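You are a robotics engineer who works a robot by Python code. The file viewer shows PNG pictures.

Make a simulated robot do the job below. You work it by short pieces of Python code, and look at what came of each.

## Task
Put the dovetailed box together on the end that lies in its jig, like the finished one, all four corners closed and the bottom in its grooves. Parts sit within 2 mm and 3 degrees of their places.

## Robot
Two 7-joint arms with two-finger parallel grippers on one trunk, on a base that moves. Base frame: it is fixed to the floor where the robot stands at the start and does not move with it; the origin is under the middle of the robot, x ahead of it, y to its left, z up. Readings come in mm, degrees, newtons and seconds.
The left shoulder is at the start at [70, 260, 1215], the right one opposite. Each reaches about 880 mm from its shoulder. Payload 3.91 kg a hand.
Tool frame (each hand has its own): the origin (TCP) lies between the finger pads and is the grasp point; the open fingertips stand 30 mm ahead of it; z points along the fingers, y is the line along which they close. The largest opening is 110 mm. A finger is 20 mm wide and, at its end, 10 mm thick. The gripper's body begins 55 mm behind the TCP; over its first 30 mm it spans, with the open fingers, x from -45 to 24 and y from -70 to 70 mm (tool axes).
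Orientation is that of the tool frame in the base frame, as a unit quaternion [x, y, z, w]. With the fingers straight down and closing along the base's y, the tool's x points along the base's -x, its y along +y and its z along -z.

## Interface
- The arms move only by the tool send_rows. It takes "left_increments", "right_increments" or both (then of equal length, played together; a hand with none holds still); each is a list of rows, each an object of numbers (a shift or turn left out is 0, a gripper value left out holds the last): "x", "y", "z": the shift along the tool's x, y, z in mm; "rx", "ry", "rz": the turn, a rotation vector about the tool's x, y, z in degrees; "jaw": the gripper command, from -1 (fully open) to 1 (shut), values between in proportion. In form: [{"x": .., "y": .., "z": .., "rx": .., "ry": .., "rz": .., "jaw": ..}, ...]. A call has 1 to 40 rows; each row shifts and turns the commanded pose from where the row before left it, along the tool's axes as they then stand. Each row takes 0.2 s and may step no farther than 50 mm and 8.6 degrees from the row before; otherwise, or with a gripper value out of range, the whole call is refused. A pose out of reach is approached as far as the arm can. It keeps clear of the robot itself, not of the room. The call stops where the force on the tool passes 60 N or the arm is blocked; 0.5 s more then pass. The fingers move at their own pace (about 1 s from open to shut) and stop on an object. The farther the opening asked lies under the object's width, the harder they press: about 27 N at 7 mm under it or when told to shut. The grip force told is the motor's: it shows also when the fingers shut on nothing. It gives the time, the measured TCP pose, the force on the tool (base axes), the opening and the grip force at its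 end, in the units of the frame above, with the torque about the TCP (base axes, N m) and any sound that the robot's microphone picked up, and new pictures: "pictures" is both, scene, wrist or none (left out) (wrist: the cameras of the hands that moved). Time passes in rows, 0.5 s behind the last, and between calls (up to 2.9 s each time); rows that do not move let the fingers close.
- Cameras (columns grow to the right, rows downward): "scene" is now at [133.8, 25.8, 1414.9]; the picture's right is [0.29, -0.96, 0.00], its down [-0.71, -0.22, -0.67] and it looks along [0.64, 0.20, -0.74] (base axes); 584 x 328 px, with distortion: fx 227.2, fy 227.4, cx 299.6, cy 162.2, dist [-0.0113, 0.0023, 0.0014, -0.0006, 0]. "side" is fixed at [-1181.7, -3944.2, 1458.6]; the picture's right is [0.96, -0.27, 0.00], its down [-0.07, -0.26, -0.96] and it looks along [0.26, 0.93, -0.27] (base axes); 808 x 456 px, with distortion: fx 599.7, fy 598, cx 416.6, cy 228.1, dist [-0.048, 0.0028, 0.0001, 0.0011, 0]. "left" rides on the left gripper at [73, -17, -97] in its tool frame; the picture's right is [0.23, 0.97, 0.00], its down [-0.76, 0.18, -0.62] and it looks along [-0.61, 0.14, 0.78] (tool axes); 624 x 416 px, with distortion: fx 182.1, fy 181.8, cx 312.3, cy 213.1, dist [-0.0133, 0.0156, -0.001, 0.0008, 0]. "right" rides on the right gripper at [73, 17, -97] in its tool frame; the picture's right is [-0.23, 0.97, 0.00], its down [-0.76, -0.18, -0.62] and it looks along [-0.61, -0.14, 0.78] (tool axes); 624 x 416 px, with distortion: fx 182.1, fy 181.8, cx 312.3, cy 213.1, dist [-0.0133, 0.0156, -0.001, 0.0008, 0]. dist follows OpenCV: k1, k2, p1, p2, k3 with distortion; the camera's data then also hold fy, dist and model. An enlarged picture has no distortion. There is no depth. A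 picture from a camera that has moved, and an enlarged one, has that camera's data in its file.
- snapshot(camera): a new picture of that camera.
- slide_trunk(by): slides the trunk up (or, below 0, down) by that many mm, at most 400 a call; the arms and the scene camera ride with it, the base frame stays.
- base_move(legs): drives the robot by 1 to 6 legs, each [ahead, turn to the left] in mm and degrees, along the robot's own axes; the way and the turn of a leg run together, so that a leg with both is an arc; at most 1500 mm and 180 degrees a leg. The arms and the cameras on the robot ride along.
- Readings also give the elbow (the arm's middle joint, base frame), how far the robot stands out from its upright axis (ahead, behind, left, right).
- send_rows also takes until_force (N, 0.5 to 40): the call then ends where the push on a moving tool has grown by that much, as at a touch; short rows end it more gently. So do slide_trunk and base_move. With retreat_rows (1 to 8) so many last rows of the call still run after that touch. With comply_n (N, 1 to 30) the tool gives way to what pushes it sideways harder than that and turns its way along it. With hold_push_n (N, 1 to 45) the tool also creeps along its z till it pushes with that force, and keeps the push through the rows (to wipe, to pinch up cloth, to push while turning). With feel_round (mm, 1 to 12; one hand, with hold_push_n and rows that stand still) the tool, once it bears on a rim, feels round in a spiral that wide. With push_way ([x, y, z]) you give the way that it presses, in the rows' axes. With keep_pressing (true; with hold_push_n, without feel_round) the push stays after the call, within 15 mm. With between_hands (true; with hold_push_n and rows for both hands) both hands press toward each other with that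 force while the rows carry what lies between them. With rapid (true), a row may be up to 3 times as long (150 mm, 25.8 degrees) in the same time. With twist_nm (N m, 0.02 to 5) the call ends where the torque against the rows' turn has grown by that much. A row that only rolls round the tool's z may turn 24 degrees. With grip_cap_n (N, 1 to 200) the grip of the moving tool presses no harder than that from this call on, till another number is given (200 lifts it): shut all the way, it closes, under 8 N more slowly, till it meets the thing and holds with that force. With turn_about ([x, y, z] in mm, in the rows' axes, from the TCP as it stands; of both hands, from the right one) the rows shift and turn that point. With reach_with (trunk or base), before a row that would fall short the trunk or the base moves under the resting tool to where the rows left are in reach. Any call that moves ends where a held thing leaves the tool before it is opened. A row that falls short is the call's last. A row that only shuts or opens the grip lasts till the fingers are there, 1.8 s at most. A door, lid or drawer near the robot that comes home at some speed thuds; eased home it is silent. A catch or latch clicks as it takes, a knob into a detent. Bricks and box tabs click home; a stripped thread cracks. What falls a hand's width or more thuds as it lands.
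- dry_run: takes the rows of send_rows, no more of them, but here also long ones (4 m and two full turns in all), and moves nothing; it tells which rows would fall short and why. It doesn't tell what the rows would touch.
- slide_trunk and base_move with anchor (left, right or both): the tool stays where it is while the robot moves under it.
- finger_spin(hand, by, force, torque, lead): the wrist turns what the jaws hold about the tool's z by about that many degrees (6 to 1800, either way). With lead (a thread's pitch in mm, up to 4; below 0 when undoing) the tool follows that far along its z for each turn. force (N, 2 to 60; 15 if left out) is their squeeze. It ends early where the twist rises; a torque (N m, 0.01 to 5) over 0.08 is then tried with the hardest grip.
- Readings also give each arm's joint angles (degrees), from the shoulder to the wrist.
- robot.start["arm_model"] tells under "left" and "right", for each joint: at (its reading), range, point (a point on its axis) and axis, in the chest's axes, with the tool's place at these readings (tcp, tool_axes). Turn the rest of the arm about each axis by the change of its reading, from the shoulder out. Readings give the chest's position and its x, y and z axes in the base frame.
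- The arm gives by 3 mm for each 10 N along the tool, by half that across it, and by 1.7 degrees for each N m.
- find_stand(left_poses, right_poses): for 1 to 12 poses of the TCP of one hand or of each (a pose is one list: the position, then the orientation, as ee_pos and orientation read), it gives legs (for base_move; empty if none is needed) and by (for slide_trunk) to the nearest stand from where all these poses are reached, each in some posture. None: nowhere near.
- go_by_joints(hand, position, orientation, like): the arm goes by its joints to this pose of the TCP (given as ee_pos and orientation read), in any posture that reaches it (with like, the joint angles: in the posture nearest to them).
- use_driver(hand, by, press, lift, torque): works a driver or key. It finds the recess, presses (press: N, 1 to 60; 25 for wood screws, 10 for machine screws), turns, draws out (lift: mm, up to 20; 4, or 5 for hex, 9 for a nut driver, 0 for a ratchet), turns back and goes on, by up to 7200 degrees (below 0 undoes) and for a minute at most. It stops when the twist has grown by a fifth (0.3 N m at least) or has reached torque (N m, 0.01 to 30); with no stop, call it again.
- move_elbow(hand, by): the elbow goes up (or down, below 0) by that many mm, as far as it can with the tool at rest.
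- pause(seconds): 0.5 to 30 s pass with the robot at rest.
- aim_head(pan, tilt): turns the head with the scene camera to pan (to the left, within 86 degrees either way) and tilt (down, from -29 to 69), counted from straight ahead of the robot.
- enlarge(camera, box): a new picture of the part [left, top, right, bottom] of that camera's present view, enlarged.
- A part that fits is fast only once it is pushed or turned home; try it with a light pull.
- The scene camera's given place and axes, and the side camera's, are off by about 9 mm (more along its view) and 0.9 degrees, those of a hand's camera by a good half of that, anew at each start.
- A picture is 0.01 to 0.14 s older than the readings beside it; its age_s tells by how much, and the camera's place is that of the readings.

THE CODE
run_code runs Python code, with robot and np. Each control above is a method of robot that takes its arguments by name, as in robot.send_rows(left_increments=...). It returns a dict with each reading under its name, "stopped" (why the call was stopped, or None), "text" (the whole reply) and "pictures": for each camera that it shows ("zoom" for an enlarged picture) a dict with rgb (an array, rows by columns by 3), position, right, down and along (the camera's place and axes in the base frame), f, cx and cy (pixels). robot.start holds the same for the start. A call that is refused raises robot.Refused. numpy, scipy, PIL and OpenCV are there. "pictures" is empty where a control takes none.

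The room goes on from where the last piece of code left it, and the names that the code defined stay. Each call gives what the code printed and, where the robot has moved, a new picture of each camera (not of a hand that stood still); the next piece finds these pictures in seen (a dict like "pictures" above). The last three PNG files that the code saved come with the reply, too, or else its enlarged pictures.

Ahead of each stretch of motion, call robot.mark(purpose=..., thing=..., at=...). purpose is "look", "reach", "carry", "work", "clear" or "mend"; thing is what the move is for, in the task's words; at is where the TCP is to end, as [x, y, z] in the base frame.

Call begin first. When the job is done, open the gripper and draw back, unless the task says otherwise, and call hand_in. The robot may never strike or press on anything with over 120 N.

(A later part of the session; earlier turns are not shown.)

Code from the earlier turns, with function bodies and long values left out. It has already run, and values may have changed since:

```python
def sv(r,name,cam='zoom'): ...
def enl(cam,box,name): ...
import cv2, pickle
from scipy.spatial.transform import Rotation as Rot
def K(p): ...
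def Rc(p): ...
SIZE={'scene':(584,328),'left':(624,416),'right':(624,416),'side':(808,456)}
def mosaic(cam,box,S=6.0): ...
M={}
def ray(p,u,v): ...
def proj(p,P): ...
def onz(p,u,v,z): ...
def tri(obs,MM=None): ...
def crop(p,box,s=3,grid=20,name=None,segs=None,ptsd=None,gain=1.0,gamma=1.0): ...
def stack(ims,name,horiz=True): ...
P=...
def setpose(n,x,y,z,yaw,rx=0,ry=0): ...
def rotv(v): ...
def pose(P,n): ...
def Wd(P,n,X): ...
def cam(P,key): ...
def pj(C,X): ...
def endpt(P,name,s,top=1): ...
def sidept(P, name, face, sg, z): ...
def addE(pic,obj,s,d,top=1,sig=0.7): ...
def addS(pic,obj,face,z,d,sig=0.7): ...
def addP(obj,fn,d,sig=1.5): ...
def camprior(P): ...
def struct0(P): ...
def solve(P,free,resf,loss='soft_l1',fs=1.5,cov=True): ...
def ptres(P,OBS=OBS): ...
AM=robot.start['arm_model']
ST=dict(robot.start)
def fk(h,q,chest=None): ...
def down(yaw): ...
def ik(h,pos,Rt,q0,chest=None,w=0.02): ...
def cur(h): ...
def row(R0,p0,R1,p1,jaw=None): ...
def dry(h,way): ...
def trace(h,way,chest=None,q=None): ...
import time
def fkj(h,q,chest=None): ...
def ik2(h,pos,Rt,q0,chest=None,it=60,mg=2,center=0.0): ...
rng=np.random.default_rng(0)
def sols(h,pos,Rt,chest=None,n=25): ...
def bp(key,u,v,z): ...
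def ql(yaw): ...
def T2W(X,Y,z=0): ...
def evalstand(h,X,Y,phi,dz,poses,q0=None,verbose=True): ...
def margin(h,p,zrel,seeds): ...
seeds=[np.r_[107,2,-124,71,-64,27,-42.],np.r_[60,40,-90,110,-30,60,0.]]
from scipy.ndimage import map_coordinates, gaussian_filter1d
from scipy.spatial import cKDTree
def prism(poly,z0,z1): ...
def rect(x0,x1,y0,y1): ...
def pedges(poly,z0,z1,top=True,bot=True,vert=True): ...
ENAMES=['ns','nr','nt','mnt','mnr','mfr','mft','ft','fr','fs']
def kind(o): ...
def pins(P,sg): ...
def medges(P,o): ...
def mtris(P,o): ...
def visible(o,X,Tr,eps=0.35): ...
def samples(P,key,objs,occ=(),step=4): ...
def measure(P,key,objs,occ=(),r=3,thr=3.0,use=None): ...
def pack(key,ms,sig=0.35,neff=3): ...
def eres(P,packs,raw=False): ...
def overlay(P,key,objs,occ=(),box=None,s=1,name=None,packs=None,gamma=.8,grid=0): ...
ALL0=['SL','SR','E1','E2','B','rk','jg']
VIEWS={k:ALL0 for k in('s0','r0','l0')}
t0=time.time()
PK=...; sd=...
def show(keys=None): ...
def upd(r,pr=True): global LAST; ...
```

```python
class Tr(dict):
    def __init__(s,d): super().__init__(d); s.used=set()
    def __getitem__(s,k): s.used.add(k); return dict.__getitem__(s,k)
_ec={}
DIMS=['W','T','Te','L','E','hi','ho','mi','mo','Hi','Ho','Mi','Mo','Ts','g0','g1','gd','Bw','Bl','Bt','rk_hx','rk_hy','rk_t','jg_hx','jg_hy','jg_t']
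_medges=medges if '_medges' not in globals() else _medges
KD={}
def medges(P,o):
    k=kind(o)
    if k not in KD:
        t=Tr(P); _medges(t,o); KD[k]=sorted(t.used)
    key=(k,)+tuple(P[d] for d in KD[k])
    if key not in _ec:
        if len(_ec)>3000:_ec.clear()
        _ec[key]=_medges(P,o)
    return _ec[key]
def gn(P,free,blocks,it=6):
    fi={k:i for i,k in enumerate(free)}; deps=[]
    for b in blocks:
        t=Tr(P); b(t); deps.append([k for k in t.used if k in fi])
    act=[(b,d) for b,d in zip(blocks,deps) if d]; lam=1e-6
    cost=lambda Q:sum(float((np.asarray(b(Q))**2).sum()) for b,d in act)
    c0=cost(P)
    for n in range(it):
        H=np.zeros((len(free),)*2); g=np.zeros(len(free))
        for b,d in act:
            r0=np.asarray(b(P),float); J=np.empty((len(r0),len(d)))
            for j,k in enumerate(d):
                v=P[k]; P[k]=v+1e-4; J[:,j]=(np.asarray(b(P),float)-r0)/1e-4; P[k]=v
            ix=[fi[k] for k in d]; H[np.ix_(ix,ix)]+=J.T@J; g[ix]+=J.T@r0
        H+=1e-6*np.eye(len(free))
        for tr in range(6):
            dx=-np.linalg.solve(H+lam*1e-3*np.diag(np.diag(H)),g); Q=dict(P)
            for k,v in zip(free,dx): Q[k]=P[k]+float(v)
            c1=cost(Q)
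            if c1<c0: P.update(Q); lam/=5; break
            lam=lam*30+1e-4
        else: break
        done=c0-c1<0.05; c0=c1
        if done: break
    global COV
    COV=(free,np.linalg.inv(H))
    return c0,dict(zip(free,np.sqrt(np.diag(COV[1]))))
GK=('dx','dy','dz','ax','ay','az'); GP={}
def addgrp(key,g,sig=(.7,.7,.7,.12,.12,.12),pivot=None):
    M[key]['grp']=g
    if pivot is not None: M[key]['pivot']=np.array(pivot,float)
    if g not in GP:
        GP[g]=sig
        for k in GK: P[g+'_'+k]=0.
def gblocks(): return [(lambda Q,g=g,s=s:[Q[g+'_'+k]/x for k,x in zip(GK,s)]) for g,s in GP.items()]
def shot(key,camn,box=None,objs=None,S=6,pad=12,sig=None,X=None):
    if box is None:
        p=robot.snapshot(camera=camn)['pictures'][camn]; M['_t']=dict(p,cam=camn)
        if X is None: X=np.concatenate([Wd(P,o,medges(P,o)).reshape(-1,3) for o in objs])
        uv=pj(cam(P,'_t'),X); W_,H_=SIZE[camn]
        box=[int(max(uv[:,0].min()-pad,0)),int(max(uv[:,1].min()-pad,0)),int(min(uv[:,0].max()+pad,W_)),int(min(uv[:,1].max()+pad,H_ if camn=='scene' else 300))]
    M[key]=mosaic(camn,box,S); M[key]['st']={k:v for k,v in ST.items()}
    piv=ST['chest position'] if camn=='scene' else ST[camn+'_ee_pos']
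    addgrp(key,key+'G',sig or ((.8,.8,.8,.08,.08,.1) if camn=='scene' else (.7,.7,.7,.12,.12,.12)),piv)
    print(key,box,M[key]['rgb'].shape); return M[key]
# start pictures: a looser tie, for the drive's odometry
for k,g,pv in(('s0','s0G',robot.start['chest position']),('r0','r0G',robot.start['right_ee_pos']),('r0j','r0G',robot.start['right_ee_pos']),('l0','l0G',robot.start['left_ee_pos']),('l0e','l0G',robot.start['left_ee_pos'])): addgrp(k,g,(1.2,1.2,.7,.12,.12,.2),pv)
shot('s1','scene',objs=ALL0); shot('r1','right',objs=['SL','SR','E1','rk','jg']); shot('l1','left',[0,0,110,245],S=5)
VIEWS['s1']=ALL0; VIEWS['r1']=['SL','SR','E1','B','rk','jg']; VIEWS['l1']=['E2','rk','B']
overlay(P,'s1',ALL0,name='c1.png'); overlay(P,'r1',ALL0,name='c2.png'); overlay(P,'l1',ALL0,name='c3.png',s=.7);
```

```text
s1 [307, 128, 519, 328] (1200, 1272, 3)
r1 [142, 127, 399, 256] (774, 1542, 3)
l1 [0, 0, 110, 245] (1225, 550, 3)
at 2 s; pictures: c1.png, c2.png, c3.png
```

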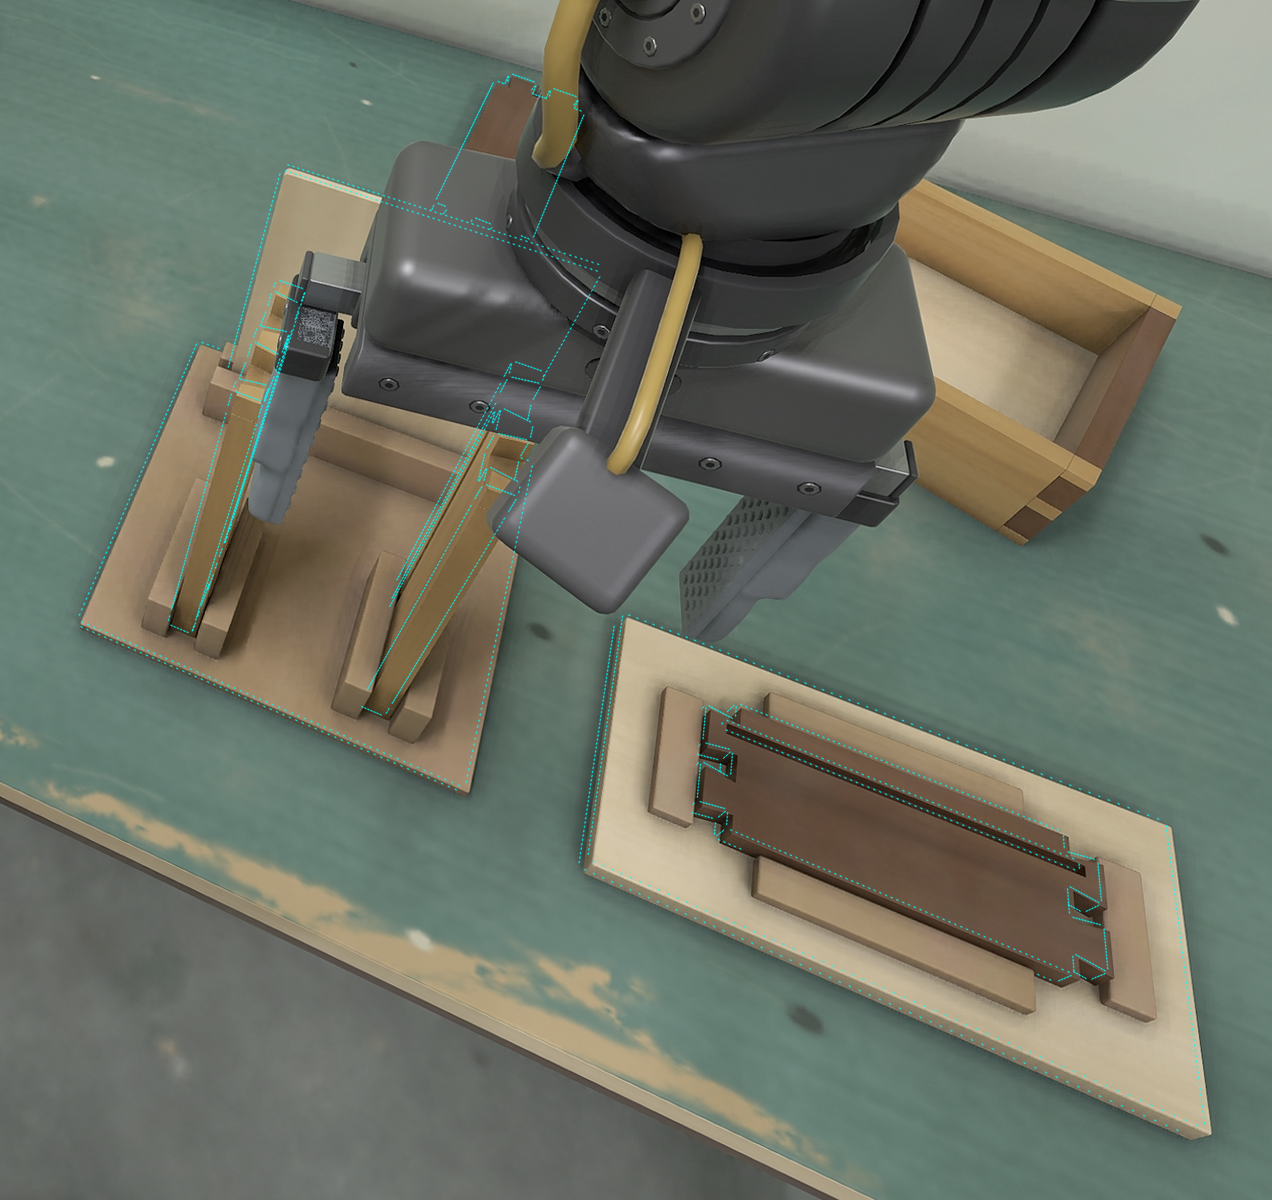

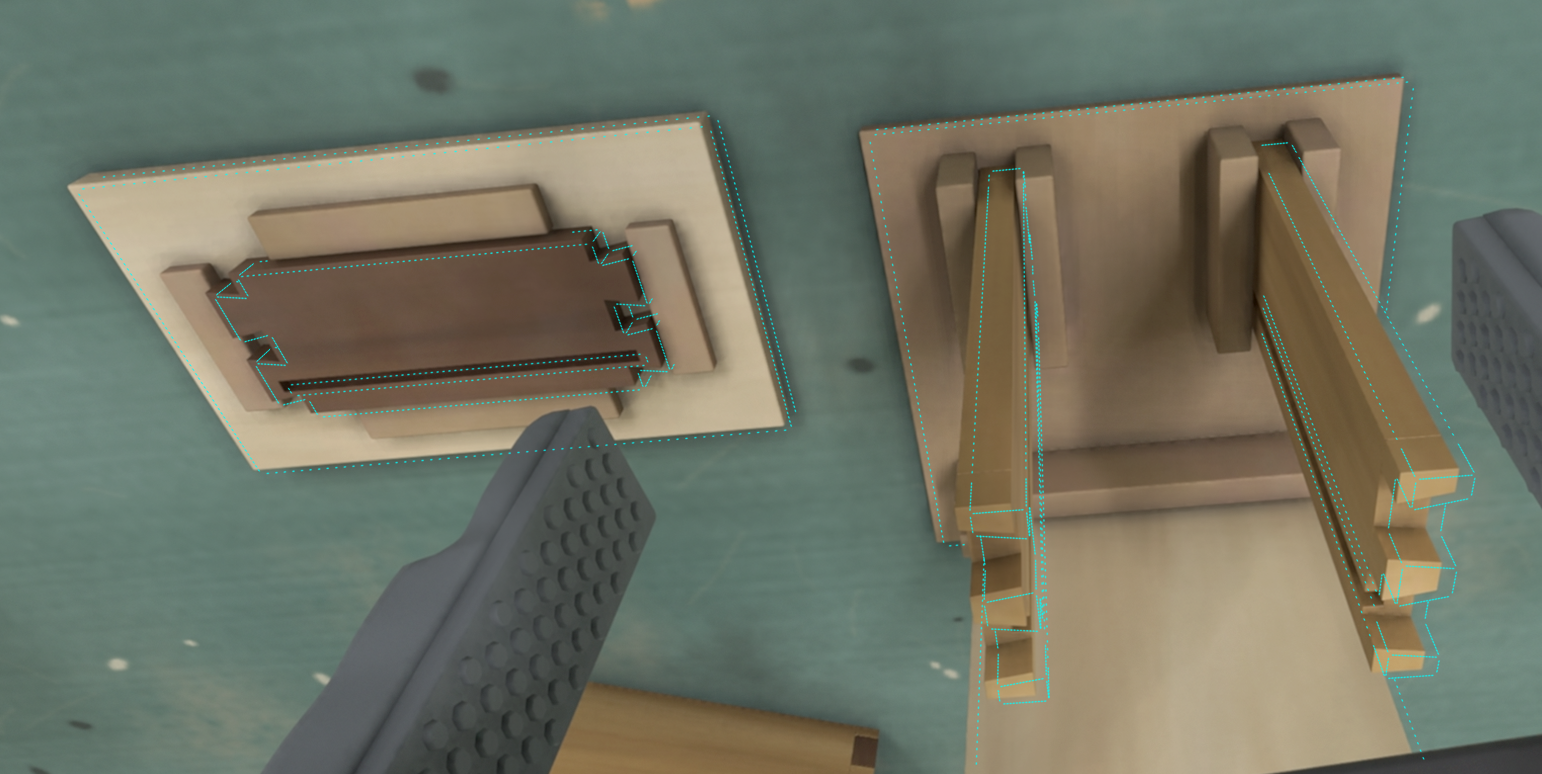

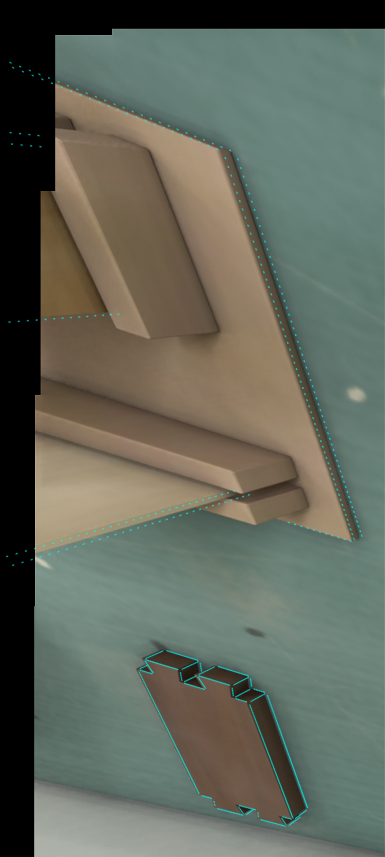

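```python
from scipy.optimize import minimize
def gradim(key):
    p=M[key]
    if '_g' not in p:
        im=cv2.GaussianBlur(p['rgb'].astype(np.float32),(0,0),1.0); gx=cv2.Sobel(im,cv2.CV_32F,1,0)/8; gy=cv2.Sobel(im,cv2.CV_32F,0,1)/8
        p['_g']=np.array([np.minimum(np.linalg.norm(gx*np.cos(a)+gy*np.sin(a),axis=2),8)**1.5 for a in np.arange(8)*np.pi/8],np.float32)
    return p['_g']
def coarse(P,keys,objs,names,rng_,occ=(),n=7):
    if isinstance(keys,str): keys=[keys]
    D=[]
    for key in keys:
        S=samples(P,key,objs,occ); G=gradim(key)
        if not S: continue
        ob=np.array([objs.index(s[0]) for s in S]); X=np.array([s[2] for s in S]); tg=np.array([s[4] for s in S])
        for i,o in enumerate(objs):
            R,t=pose(P,o); X[ob==i]=(X[ob==i]-t)@R
        D.append((key,ob,X,np.round(np.arctan2(tg[:,0],-tg[:,1])/(np.pi/8)).astype(int)%8,G))
    x0=np.array([P[k] for k in names]); rng_=np.array(rng_,float)
    def score(x,Gs):
        Q=dict(P);Q.update(zip(names,x)); tot=0
        for (key,ob,X,b,_),G in zip(D,Gs):
            Y=X.copy()
            for i,o in enumerate(objs): Y[ob==i]=Wd(Q,o,X[ob==i])
            uv=pj(cam(Q,key),Y); tot+=map_coordinates(G,[b,uv[:,1],uv[:,0]],order=1).sum()
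        return -tot
    x=x0.copy()
    for lv,sg in enumerate((3.5,1.5)):
        Gs=[np.array([cv2.GaussianBlur(g,(0,0),sg) for g in d[4]]) for d in D]
        if lv==0:
            c=x0+rng_*np.r_[np.zeros((1,len(x0))),rng.uniform(-1,1,(500,len(x0)))]; sc=np.array([score(v,Gs) for v in c]); st=c[np.argsort(sc)[:4]]
        else: st=[x]
        rs=[minimize(score,v,args=(Gs,),method='Nelder-Mead',options=dict(initial_simplex=np.r_[[v],v+np.diag(rng_/6)],xatol=.02,fatol=1,maxfev=250)) for v in st]
        x=min(rs,key=lambda r:r.fun).x
    P.update(zip(names,[float(v) for v in x])); print('coarse',keys,dict(zip(names,np.round(x-x0,2).tolist())))
def cgrp(key,objs=None,r=5,occ=()):
    g=M[key]['grp']; coarse(P,key,objs or VIEWS[key],[g+'_dx',g+'_dy',g+'_dz'],[r]*3,occ=occ)
PKD={}; OCC={}
def remeasure(keys,r=2):
    for k in keys: PKD[k]=pack(k,measure(P,k,VIEWS[k],OCC.get(k,()),r=r))
def eblocks(keys=None): return [(lambda Q,pk=pk:eres(Q,[pk])) for k in (keys or PKD) for pk in PKD[k]]
def rep(keys):
    for k in keys: print(k,' '.join(f'{pk[1]}:{len(d)}/{np.median(np.abs(d)):.2f}' for pk,d in zip(PKD[k],eres(P,PKD[k],True))), '| grp',np.array([P[M[k]['grp']+'_'+x] for x in GK]))
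def local(key,extra=()):
    g=M[key]['grp']
    for rr in(5,3):
        remeasure([key],rr); gn(P,[g+'_'+k for k in GK]+list(extra),eblocks([key])+[lambda Q:[Q[g+'_'+k]/(5*x) for k,x in zip(GK,GP[g])]])
t0=time.time()
for k in('s1','r1','l1'): cgrp(k); local(k)
remeasure(VIEWS)
PRI=[camprior,struct0,lambda Q:[(Q['rk_hx']-90)/.05,(Q['rk_hy']-90)/.05,(Q['jg_hy']-110)/.05]]
c,sd=gn(P,list(P),eblocks()+gblocks()+PRI); print(c,time.time()-t0)
show([k for k in sd if 'G_' not in k]); rep(VIEWS)
```

```text
coarse ['s1'] {'s1G_dx': 0.72, 's1G_dy': 2.31, 's1G_dz': -0.14}
coarse ['r1'] {'r1G_dx': 0.12, 'r1G_dy': 3.39, 'r1G_dz': 0.85}
coarse ['l1'] {'l1G_dx': -0.51, 'l1G_dy': 1.62, 'l1G_dz': 0.35}
1568.8938094724365 15.851894855499268
W=57.95(0.03) T=11.65(0.01) Te=11.84(0.01) L=190.20(0.09) E=150.05(0.07) hi=7.88(0.02) ho=5.92(0.02) mi=11.91(0.03) mo=7.96(0.04) Hi=8.25(0.04) Ho=6.37(0.03) Mi=12.67(0.08) Mo=8.79(0.06) Ts=12.01(0.02) g0=10.00(0.02) g1=14.72(0.02) gd=5.09(0.06) Bw=135.05(0.07) Bl=175.25(0.13) Bt=3.94(0.04) zt=802.16(2.39) rk_hx=89.99(0.04) rk_hy=90.00(0.03) rk_t=5.14(0.04) jg_hx=59.96(0.03) jg_hy=110.01(0.04) jg_t=10.81(0.05) SL_x=471.27(1.33) SL_y=253.18(1.66) SL_z=807.48(2.39) SL_yaw=22.17(0.18) SL_rx=0.06(0.02) SL_ry=-0.02(0.02) SR_x=505.45(1.31) SR_y=169.46(1.74) SR_z=807.29(2.39) SR_yaw=22.15(0.18) SR_rx=0.06(0.02) SR_ry=-0.03(0.02) E1_x=587.44(1.46) E1_y=-18.82(1.93) E1_z=813.37(2.39) E1_yaw=22.17(0.18) E1_rx=0.02(0.02) E1_ry=-0.05(0.02) E2_x=827.26(1.39) E2_y=304.79(2.56) E2_z=801.86(2.39) E2_yaw=106.47(0.18) E2_rx=0.01(0.02) E2_ry=-0.02(0.02) B_x=585.78(1.34) B_y=250.98(1.92) B_z=807.30(2.39) B_yaw=22.03(0.18) B_rx=0.01(0.03) B_ry=0.05(0.04) rk_x=529.87(1.32) rk_y=228.25(1.79) rk_z=802.14(2.39) rk_yaw=22.18(0.18) rk_rx=-0.00(0.02) rk_ry=0.00(0.02) jg_x=587.30(1.46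) jg_y=-18.79(1.93) jg_z=802.16(2.39) jg_yaw=22.18(0.18) jg_rx=0.03(0.02) jg_ry=0.01(0.02) scene_tx=5.39(1.39) scene_ty=-8.63(1.76) scene_tz=16.04(2.25) scene_rx=-0.39(0.07) scene_ry=-0.10(0.14) scene_rz=0.67(0.15) scene_f=-0.19(0.05) left_tx=0.04(1.61) left_ty=2.04(1.71) left_tz=-1.66(2.29) left_rx=-0.27(0.08) left_ry=0.14(0.14) left_rz=0.47(0.16) left_f=-0.10(0.05) right_tx=2.27(1.44) right_ty=1.03(1.65) right_tz=0.39(2.24) right_rx=-0.10(0.08) right_ry=0.03(0.14) right_rz=-0.13(0.16) right_f=0.18(0.04)
s0 B:183/0.10 E1:200/0.12 E2:40/0.05 SL:228/0.08 SR:179/0.09 jg:155/0.11 rk:235/0.10 | grp [-0.06  0.82  0.04 -0.03  0.01 -0.02]
r0 B:103/0.10 E1:289/0.37 SL:404/0.12 SR:327/0.14 jg:214/0.12 rk:144/0.17 | grp [-0.52 -0.27 -0.36  0.1   0.1   0.05]
l0 B:126/0.08 E1:43/0.18 E2:106/0.29 SL:443/0.30 SR:376/0.20 jg:112/0.08 rk:201/0.09 | grp [0.33 0.42 0.85 0.23 0.08 0.11]
r0j E1:379/0.17 jg:235/0.10 | grp [-0.52 -0.27 -0.36  0.1   0.1   0.05]
l0e E2:130/0.19 | grp [0.33 0.42 0.85 0.23 0.08 0.11]
s1 B:87/0.07 E1:404/0.16 E2:35/0.09 SL:141/0.19 SR:176/0.14 jg:358/0.09 rk:225/0.10 | grp [ 0.5  -0.11  0.02  0.04 -0.01  0.  ]
r1 B:33/0.19 E1:408/0.21 SL:462/0.11 SR:263/0.17 jg:343/0.11 rk:212/0.14 | grp [0.12 0.32 0.4  0.07 0.08 0.06]
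l1 B:45/0.62 E2:269/0.26 rk:168/0.17 | grp [ 0.02 -0.16 -0.64 -0.01  0.15  0.14]
at 2 s; pictures: none, as the robot has not moved
```

```python
from scipy.spatial.transform import Slerp
def jawfor(w): return float(np.clip(1-2*w/110,-1,1))
def plan(h,way,jaw=None,v=35,w=8.0,blend=25,jaw_from=0):
    R0,p0=cur(h); ps=[p0]+[np.array(a,float) for a,_ in way]; Rs=[R0]+[down(b) if np.isscalar(b) else b for _,b in way]
    cs=[0]
    for i in range(1,len(ps)):
        cs.append(cs[-1]+max(np.linalg.norm(ps[i]-ps[i-1])/v,np.degrees(Rot.from_matrix(Rs[i-1].T@Rs[i]).magnitude())/w,1e-3))
    cs=np.array(cs); sl=Slerp(cs,Rot.from_matrix(np.array(Rs))); ps=np.array(ps); tot=cs[-1]
    n=int(np.ceil(tot)); st=np.ones(n)
    if tot>2.5: st=np.r_[.45,np.ones(int(np.ceil(tot-1.35))),.6,.3]
    s=np.cumsum(st)/st.sum()*tot; s[-1]=tot; rows=[]; R,p=R0,p0; pts=[]
    for j,a in enumerate(s):
        hw=min(blend/v,a,tot-a); aa=np.linspace(a-hw,a+hw,9)
        p1=np.array([np.interp(aa,cs,ps[:,k]).mean() for k in range(3)]); R1=sl([min(a,tot)]).as_matrix()[0]
        rows.append(row(R,p,R1,p1,jaw if (jaw is not None and j>=jaw_from) else None)); R,p=R1,p1; pts.append(p1)
    return rows,np.array(pts)
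def brief(r,h='right'):
    R,p=cur(h); yaw=np.degrees(np.arctan2(-R[0,1],R[1,1]))
    print('t',r.get('time_s'),'stopped:',r['stopped'],'| pos',p,'yaw %.2f'%yaw,'z-axis',np.round(R[:,2],4).tolist(),'F',ST[h+'_force'],'Tq',ST[h+'_torque'],'w',ST[h+'_width'],'grip',ST[h+'_finger_force'],'q',ST[h+'_joint angles'],'chest',ST['chest position'])
    for l in r['text'].split('\n'):
        if not any(l.startswith(x) for x in('time_s','left_','right_','trunk travel','robot x','stands out','chest ','head pan')): print('   >',l)
def go(way,h='right',jaw=None,check=True,v=35,w=8.0,blend=25,jaw_from=0,**kw):
    rows,pts=plan(h,way,jaw,v,w,blend,jaw_from)
    if check:
        d=robot.dry_run(**{h+'_increments':rows})
        if 'fall short' in d['text']: print('DRY:',d['text']); return None
    r=upd(robot.send_rows(**{h+'_increments':rows},**kw),False); brief(r,h); return r
YW=22.17-90
way=[([505.5,169.5,1045],YW),([505.5,169.5,975],YW),([505.5,169.5,1020],YW),([613,-83,1020],YW),([613,-83,980],YW),([613,-83,1045],YW),([471,253,1045],YW),([471,253,975],YW),([471,253,1020],YW),([561,45,1020],YW),([561,45,980],YW),([561,45,1045],YW),([586,251,1045],YW),([586,251,970],YW),([586,251,1190],YW),([603,-12,1190],YW),([603,-12,980],YW)]
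d=dry('right',way)
rows,pts=plan('right',[([505.5,169.5,1045],YW)],jawfor(80)); print(len(rows),robot.dry_run(right_increments=rows)['text'])
```

```text
right ([np.int64(603), np.int64(-12), np.int64(980)], -67.83) -> every row is in reach
14 every row is in reach
at 2 s; pictures: scene, side
```

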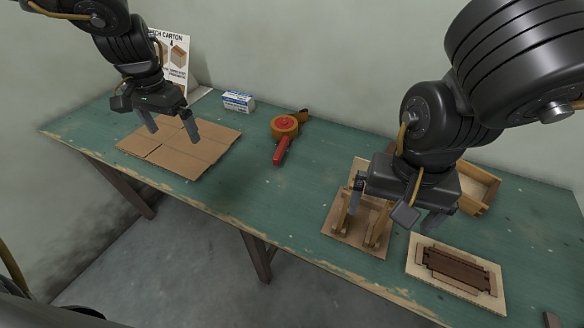

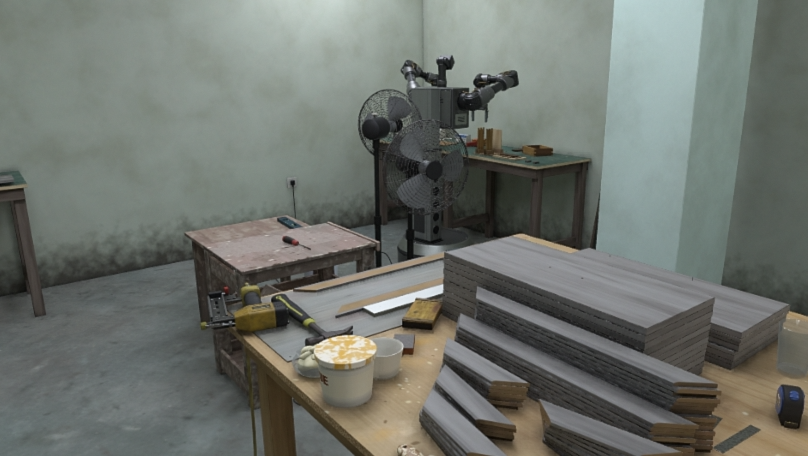

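```python
robot.mark(purpose='reach',thing='right side in the rack',at=[505.5,169.5,968])
r=go([([505.5,169.5,1045],YW)],jaw=jawfor(80))
shot('s2','scene',objs=ALL0); shot('r2','right',objs=['SL','SR','E1','rk','jg','B'],S=4.5)
VIEWS['s2']=ALL0; VIEWS['r2']=['SL','SR','E1','B','rk','jg']
for k in('s2','r2'): cgrp(k); local(k)
remeasure(['s2','r2']); c,sd=gn(P,list(P),eblocks()+gblocks()+PRI); print(c)
show([k for k in sd if k.split('_')[0] in('SR','E1','right','scene','zt')]); rep(VIEWS)
overlay(P,'s2',ALL0,name='c1.png'); overlay(P,'r2',ALL0,name='c2.png');
```

```text
t 5.5 stopped: None | pos [ 504.6  169.1 1043.8] yaw -68.08 z-axis [-0.0033, 0.0022, -1.0] F [-0.7, 0.1, 0.6] Tq [-0.01, -0.04, 0.04] w 79.7 grip 0.0 q [115.4, 13.0, -107.5, 109.4, -70.8, 19.7, -76.2] chest [53.2, 13.6, 1215.4]
   > right joints allow a turn about the tool's z of: [250.0, -100.0]
s2 [308, 128, 520, 328] (1200, 1272, 3)
r2 [209, 0, 482, 263] (1183, 1228, 3)
coarse ['s2'] {'s2G_dx': 0.75, 's2G_dy': 0.07, 's2G_dz': 0.01}
coarse ['r2'] {'r2G_dx': -0.05, 'r2G_dy': 2.82, 'r2G_dz': -1.15}
2110.3395333739313
zt=802.86(2.33) SR_x=504.78(0.61) SR_y=168.48(0.62) SR_z=808.05(2.33) SR_yaw=22.12(0.14) SR_rx=0.08(0.02) SR_ry=-0.02(0.02) E1_x=586.66(0.67) E1_y=-19.86(0.71) E1_z=814.10(2.33) E1_yaw=22.14(0.13) E1_rx=0.02(0.02) E1_ry=-0.05(0.02) scene_tx=5.79(0.92) scene_ty=-8.37(1.64) scene_tz=14.80(1.92) scene_rx=-0.41(0.05) scene_ry=-0.12(0.11) scene_rz=0.64(0.12) scene_f=-0.17(0.04) right_tx=1.71(0.65) right_ty=0.49(1.49) right_tz=-0.44(1.89) right_rx=-0.14(0.07) right_ry=0.08(0.11) right_rz=-0.18(0.12) right_f=0.15(0.02)
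s0 B:183/0.10 E1:200/0.11 E2:40/0.04 SL:228/0.09 SR:179/0.10 jg:155/0.10 rk:235/0.11 | grp [-0.03  0.65  0.08 -0.04  0.02 -0.02]
r0 B:103/0.12 E1:289/0.36 SL:404/0.13 SR:327/0.15 jg:214/0.13 rk:144/0.16 | grp [-0.19 -0.77  0.    0.1   0.05  0.08]
l0 B:126/0.10 E1:43/0.20 E2:106/0.30 SL:443/0.29 SR:376/0.19 jg:112/0.11 rk:201/0.09 | grp [0.47 0.16 0.85 0.23 0.08 0.12]
r0j E1:379/0.17 jg:235/0.11 | grp [-0.19 -0.77  0.    0.1   0.05  0.08]
l0e E2:130/0.19 | grp [0.47 0.16 0.85 0.23 0.08 0.12]
s1 B:87/0.07 E1:404/0.15 E2:35/0.08 SL:141/0.20 SR:176/0.13 jg:358/0.10 rk:225/0.10 | grp [ 0.18  0.01  0.03  0.03 -0.01  0.  ]
r1 B:33/0.27 E1:408/0.20 SL:462/0.13 SR:263/0.17 jg:343/0.10 rk:212/0.15 | grp [0.28 0.3  0.76 0.09 0.04 0.08]
l1 B:45/0.66 E2:269/0.27 rk:168/0.17 | grp [-0.06 -0.14 -0.62  0.    0.15  0.15]
s2 B:143/0.12 E1:407/0.13 E2:57/0.08 SL:164/0.16 SR:178/0.09 jg:359/0.09 rk:232/0.09 | grp [ 0.28 -0.03 -0.02  0.03 -0.01 -0.01]
r2 B:145/0.16 E1:272/0.26 SL:451/0.18 SR:378/0.23 jg:184/0.08 rk:99/0.10 | grp [ 0.1   0.64 -0.71  0.16 -0.   -0.01]
at 5 s; pictures: scene, right, side, c1.png, c2.png
```

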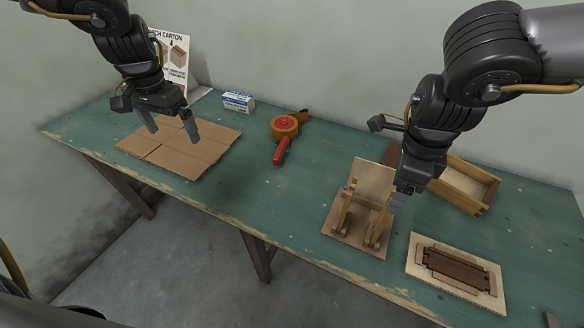

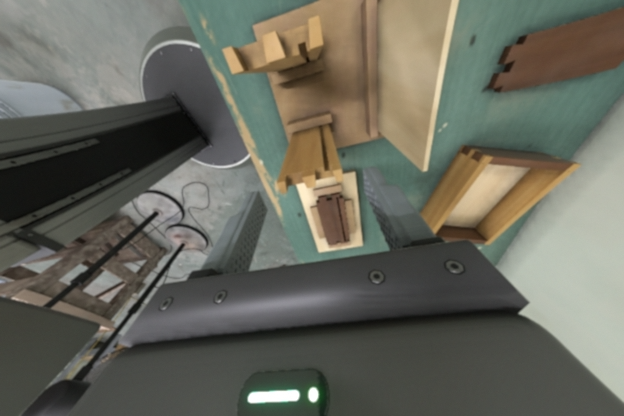

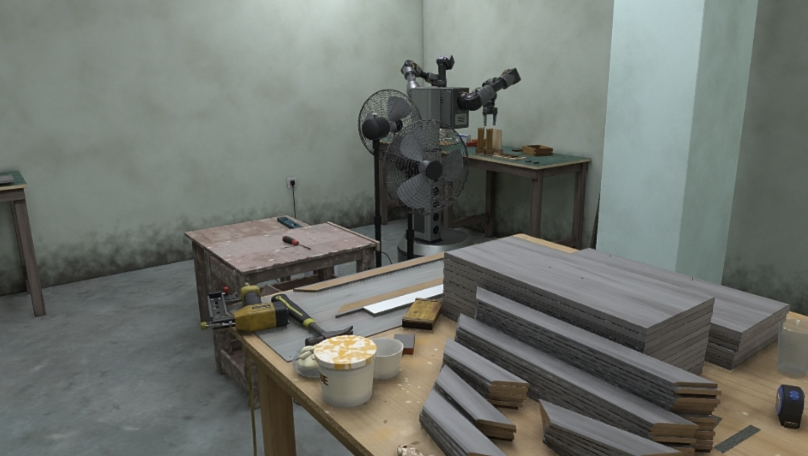

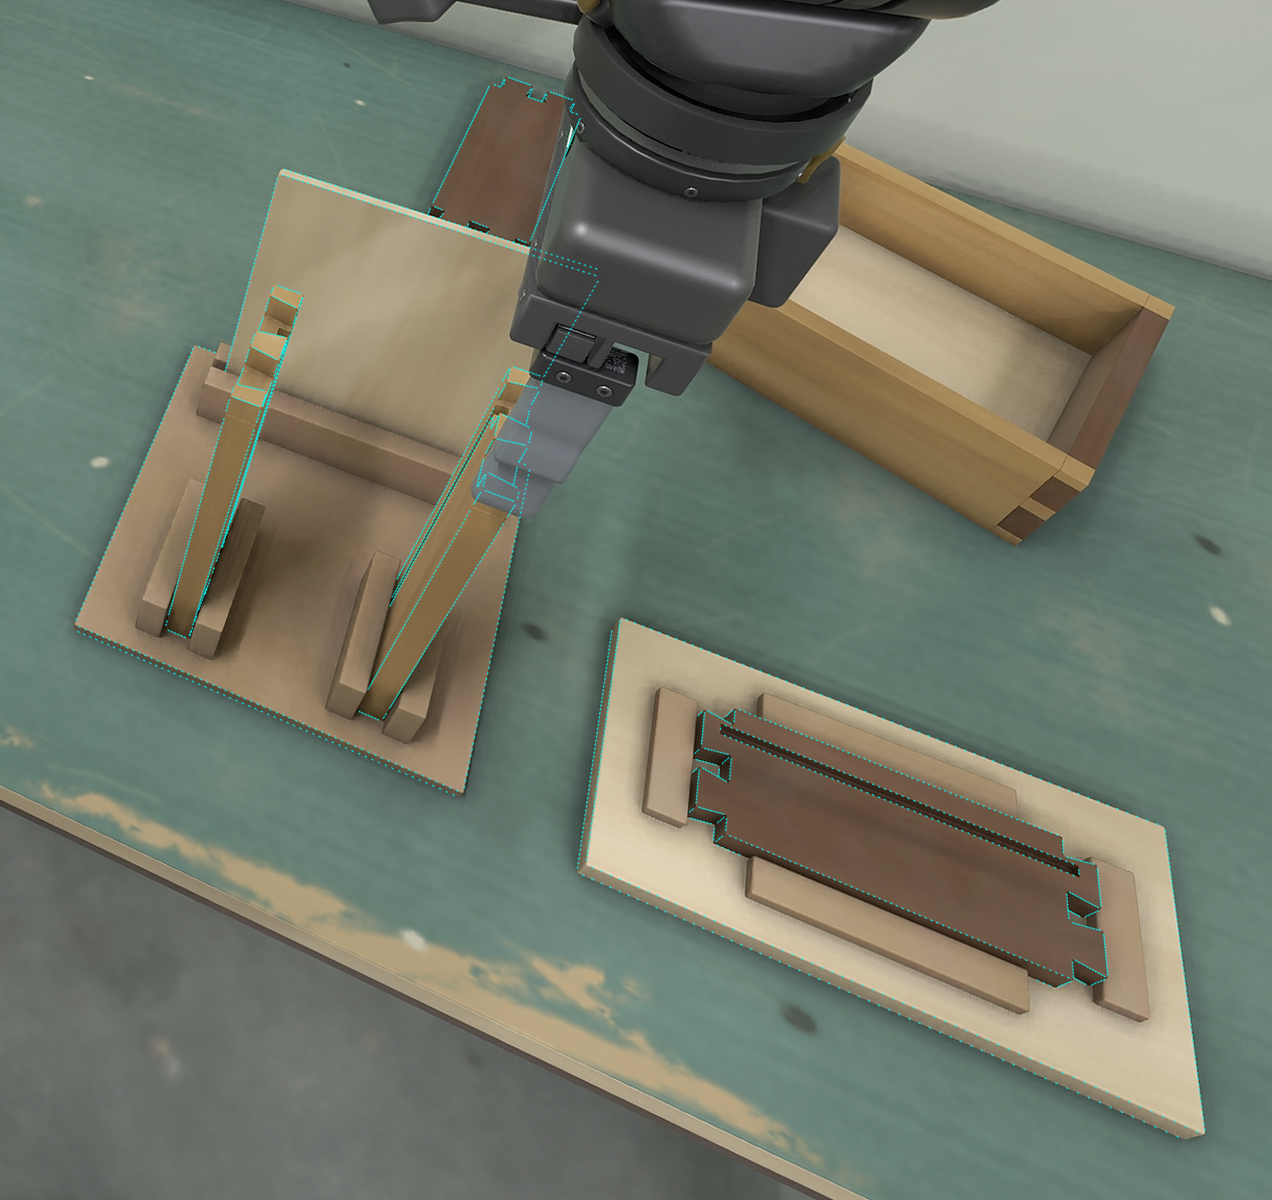

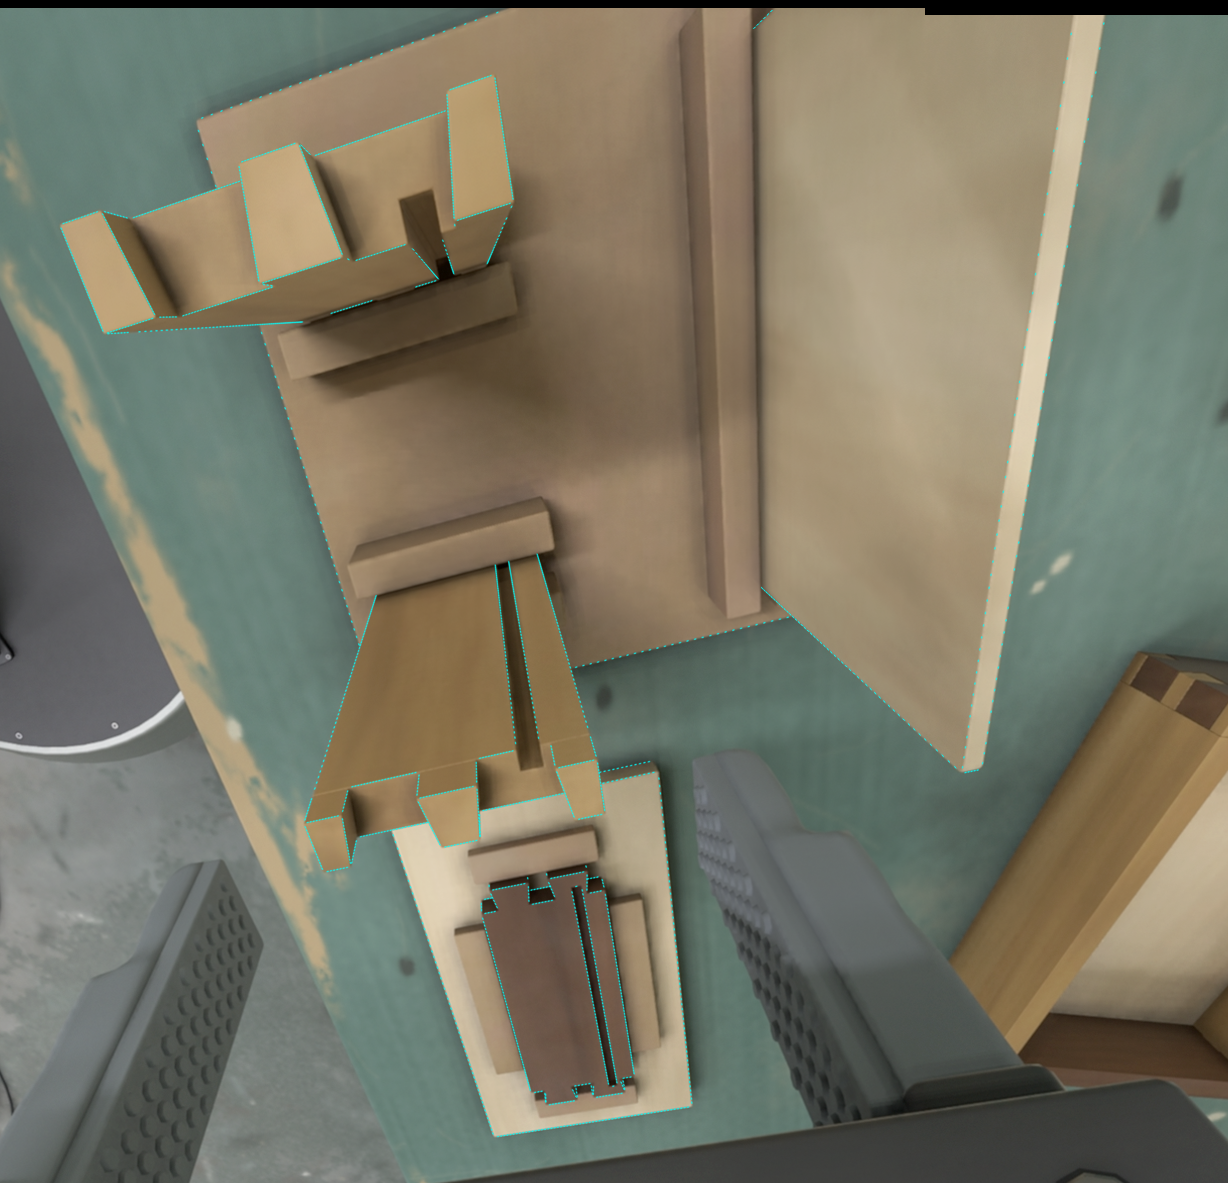

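```python
def camrel(key):
    # tool pose in the fitted world, for a hand picture
    p=M[key]; g=p['grp']; h=p['cam']; dR=rotv([P[g+'_ax'],P[g+'_ay'],P[g+'_az']])
    return dR@Rot.from_quat(p['st'][h+'_orientation']).as_matrix(),np.array(p['st'][h+'_ee_pos'])+[P[g+'_dx'],P[g+'_dy'],P[g+'_dz']]
YW=P['SR_yaw']-90
tgt=np.array([P['SR_x'],P['SR_y']-0.3,972.])
r=go([(tgt,YW)],v=25)
```

```text
t 6.8 stopped: None | pos [505.  170.6 971.6] yaw -67.57 z-axis [0.0028, -0.0067, -1.0] F [0.2, 0.5, -0.5] Tq [0.03, 0.01, 0.03] w 79.7 grip 0.2 q [107.4, 11.6, -111.2, 108.8, -68.4, 10.7, -76.7] chest [53.3, 13.5, 1215.4]
   > right joints allow a turn about the tool's z of: [250.0, -100.0]
at 7 s; pictures: scene, right, side
```

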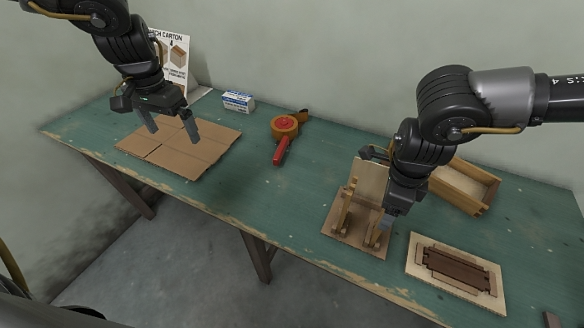

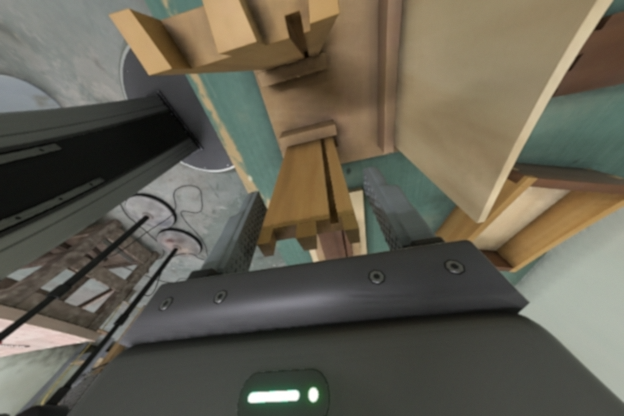

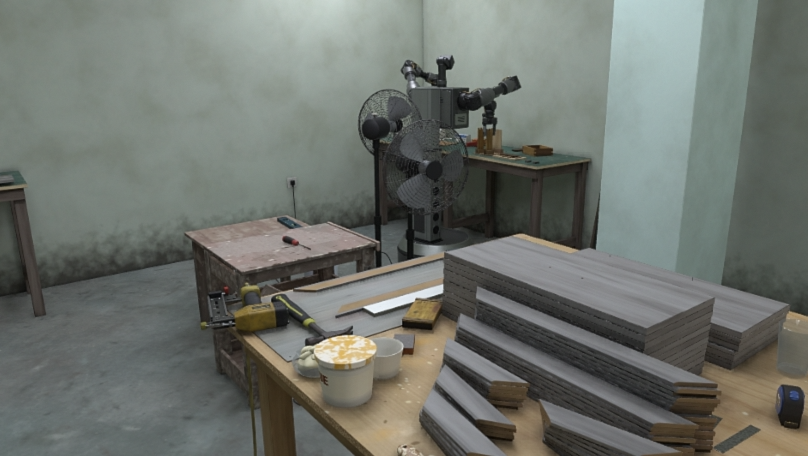

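```python
shot('r3','right',[105,0,520,260],S=3.5); VIEWS['r3']=['SL','SR','B','rk']
cgrp('r3'); local('r3'); remeasure(['r3']); c,sd=gn(P,list(P),eblocks()+gblocks()+PRI); print(c)
show([k for k in sd if k.split('_')[0] in('SR','E1','right','zt')]); rep(['r0','r1','r2','r3'])
def relto(o,R,p):
    Ro,to=pose(P,o); Ro=rotv([0,0,P[o+'_yaw']]); return Ro.T@(p-to),np.degrees(Rot.from_matrix(Ro.T@R@down(-90).T).as_rotvec())
for k in('r2','r3'): print(k,camrel(k)[1],relto('SR',*camrel(k)))
overlay(P,'r3',ALL0,name='c2.png');
```

```text
r3 [105, 0, 520, 260] (910, 1452, 3)
coarse ['r3'] {'r3G_dx': 1.34, 'r3G_dy': 0.26, 'r3G_dz': 1.01}
2338.122504356204
zt=803.31(2.32) SR_x=504.61(0.53) SR_y=168.76(0.54) SR_z=808.51(2.32) SR_yaw=22.09(0.13) SR_rx=0.08(0.02) SR_ry=-0.00(0.02) E1_x=586.43(0.60) E1_y=-19.60(0.62) E1_z=814.56(2.32) E1_yaw=22.11(0.13) E1_rx=0.02(0.02) E1_ry=-0.05(0.02) right_tx=2.26(0.59) right_ty=0.85(1.48) right_tz=-1.00(1.86) right_rx=-0.17(0.06) right_ry=0.08(0.10) right_rz=-0.18(0.12) right_f=0.13(0.02)
r0 B:103/0.10 E1:289/0.36 SL:404/0.13 SR:327/0.17 jg:214/0.13 rk:144/0.16 | grp [-0.36 -1.02 -0.21  0.09  0.02  0.05]
r1 B:33/0.30 E1:408/0.20 SL:462/0.13 SR:263/0.18 jg:343/0.10 rk:212/0.15 | grp [0.49 0.16 0.55 0.11 0.01 0.06]
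r2 B:145/0.15 E1:272/0.25 SL:451/0.17 SR:378/0.21 jg:184/0.09 rk:99/0.07 | grp [-0.49  0.71 -0.89  0.12  0.01 -0.04]
r3 B:97/0.11 SL:511/0.12 SR:450/0.21 rk:63/0.17 | grp [ 0.86  0.45  0.66  0.11 -0.01  0.09]
r2 [ 504.11  169.81 1042.91] (array([ -0.07,   1.15, 234.4 ]), array([ 0.31,  0.09, -0.21]))
r3 [505.86 171.05 972.26] (array([  2.02,   1.64, 163.75]), array([-0.31, -0.05,  0.42]))
at 7 s; pictures: c2.png
```

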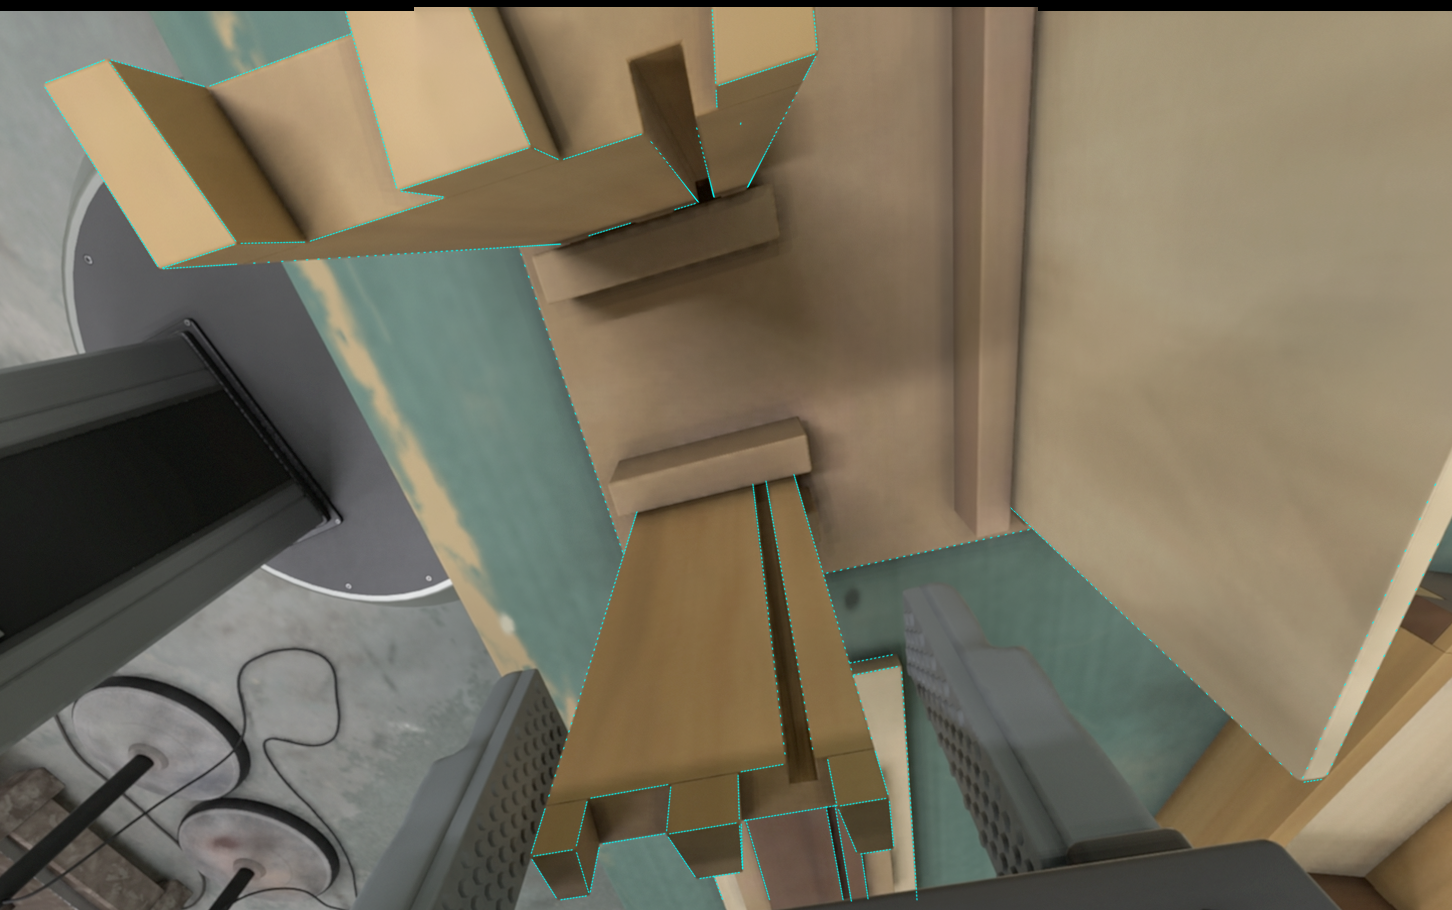

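```python
def Rt_(): return rotv([0,0,P['E1_yaw']])
def wrow(d=(0,0,0),rv=(0,0,0),jaw=None,h='right',about=None):
    # a step given along the table's axes (forward, left, up), as a row
    R,p=cur(h); d=Rt_()@np.array(d,float); dR=rotv(Rt_()@np.array(rv,float))
    if about is not None: d=d+(dR-np.eye(3))@(p-np.array(about))
    return row(R,p,dR@R,p+d,jaw)
def send(rows,h='right',**kw):
    r=upd(robot.send_rows(**{h+'_increments':rows},**kw),False); brief(r,h); return r
r=send([wrow((-1.8,-1.4,0),(.3,0,-.4),jaw=jawfor(66)),dict(jaw=1.0),{}])
shot('r4','right',[105,0,520,260],S=3.5); VIEWS['r4']=['SL','B','rk']; OCC['r4']=['SR']
cgrp('r4',occ=['SR']); local('r4'); rep(['r4'])
print(relto('SR',*camrel('r4')))
overlay(P,'r4',ALL0,name='c2.png');
```

```text
t 8.0 stopped: None | pos [505.6 166.7 972.9] yaw -68.40 z-axis [0.0017, 0.0061, -1.0] F [0.3, 0.1, 0.5] Tq [0.02, 0.0, -0.02] w 57.6 grip 26.9 q [107.4, 12.4, -110.9, 110.0, -68.2, 10.0, -75.5] chest [53.1, 13.6, 1215.4]
   > right joints allow a turn about the tool's z of: [250.0, -100.0]
r4 [105, 0, 520, 260] (910, 1452, 3)
coarse ['r4'] {'r4G_dx': -0.21, 'r4G_dy': 1.12, 'r4G_dz': -0.19}
r4 B:95/0.16 SL:502/0.13 rk:63/0.08 | grp [-0.2   1.16 -0.31  0.1  -0.02  0.01]
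(array([  0.39,  -1.13, 164.07]), array([ 0.38, -0.28, -0.49]))
at 8 s; pictures: scene, right, side, c2.png
```

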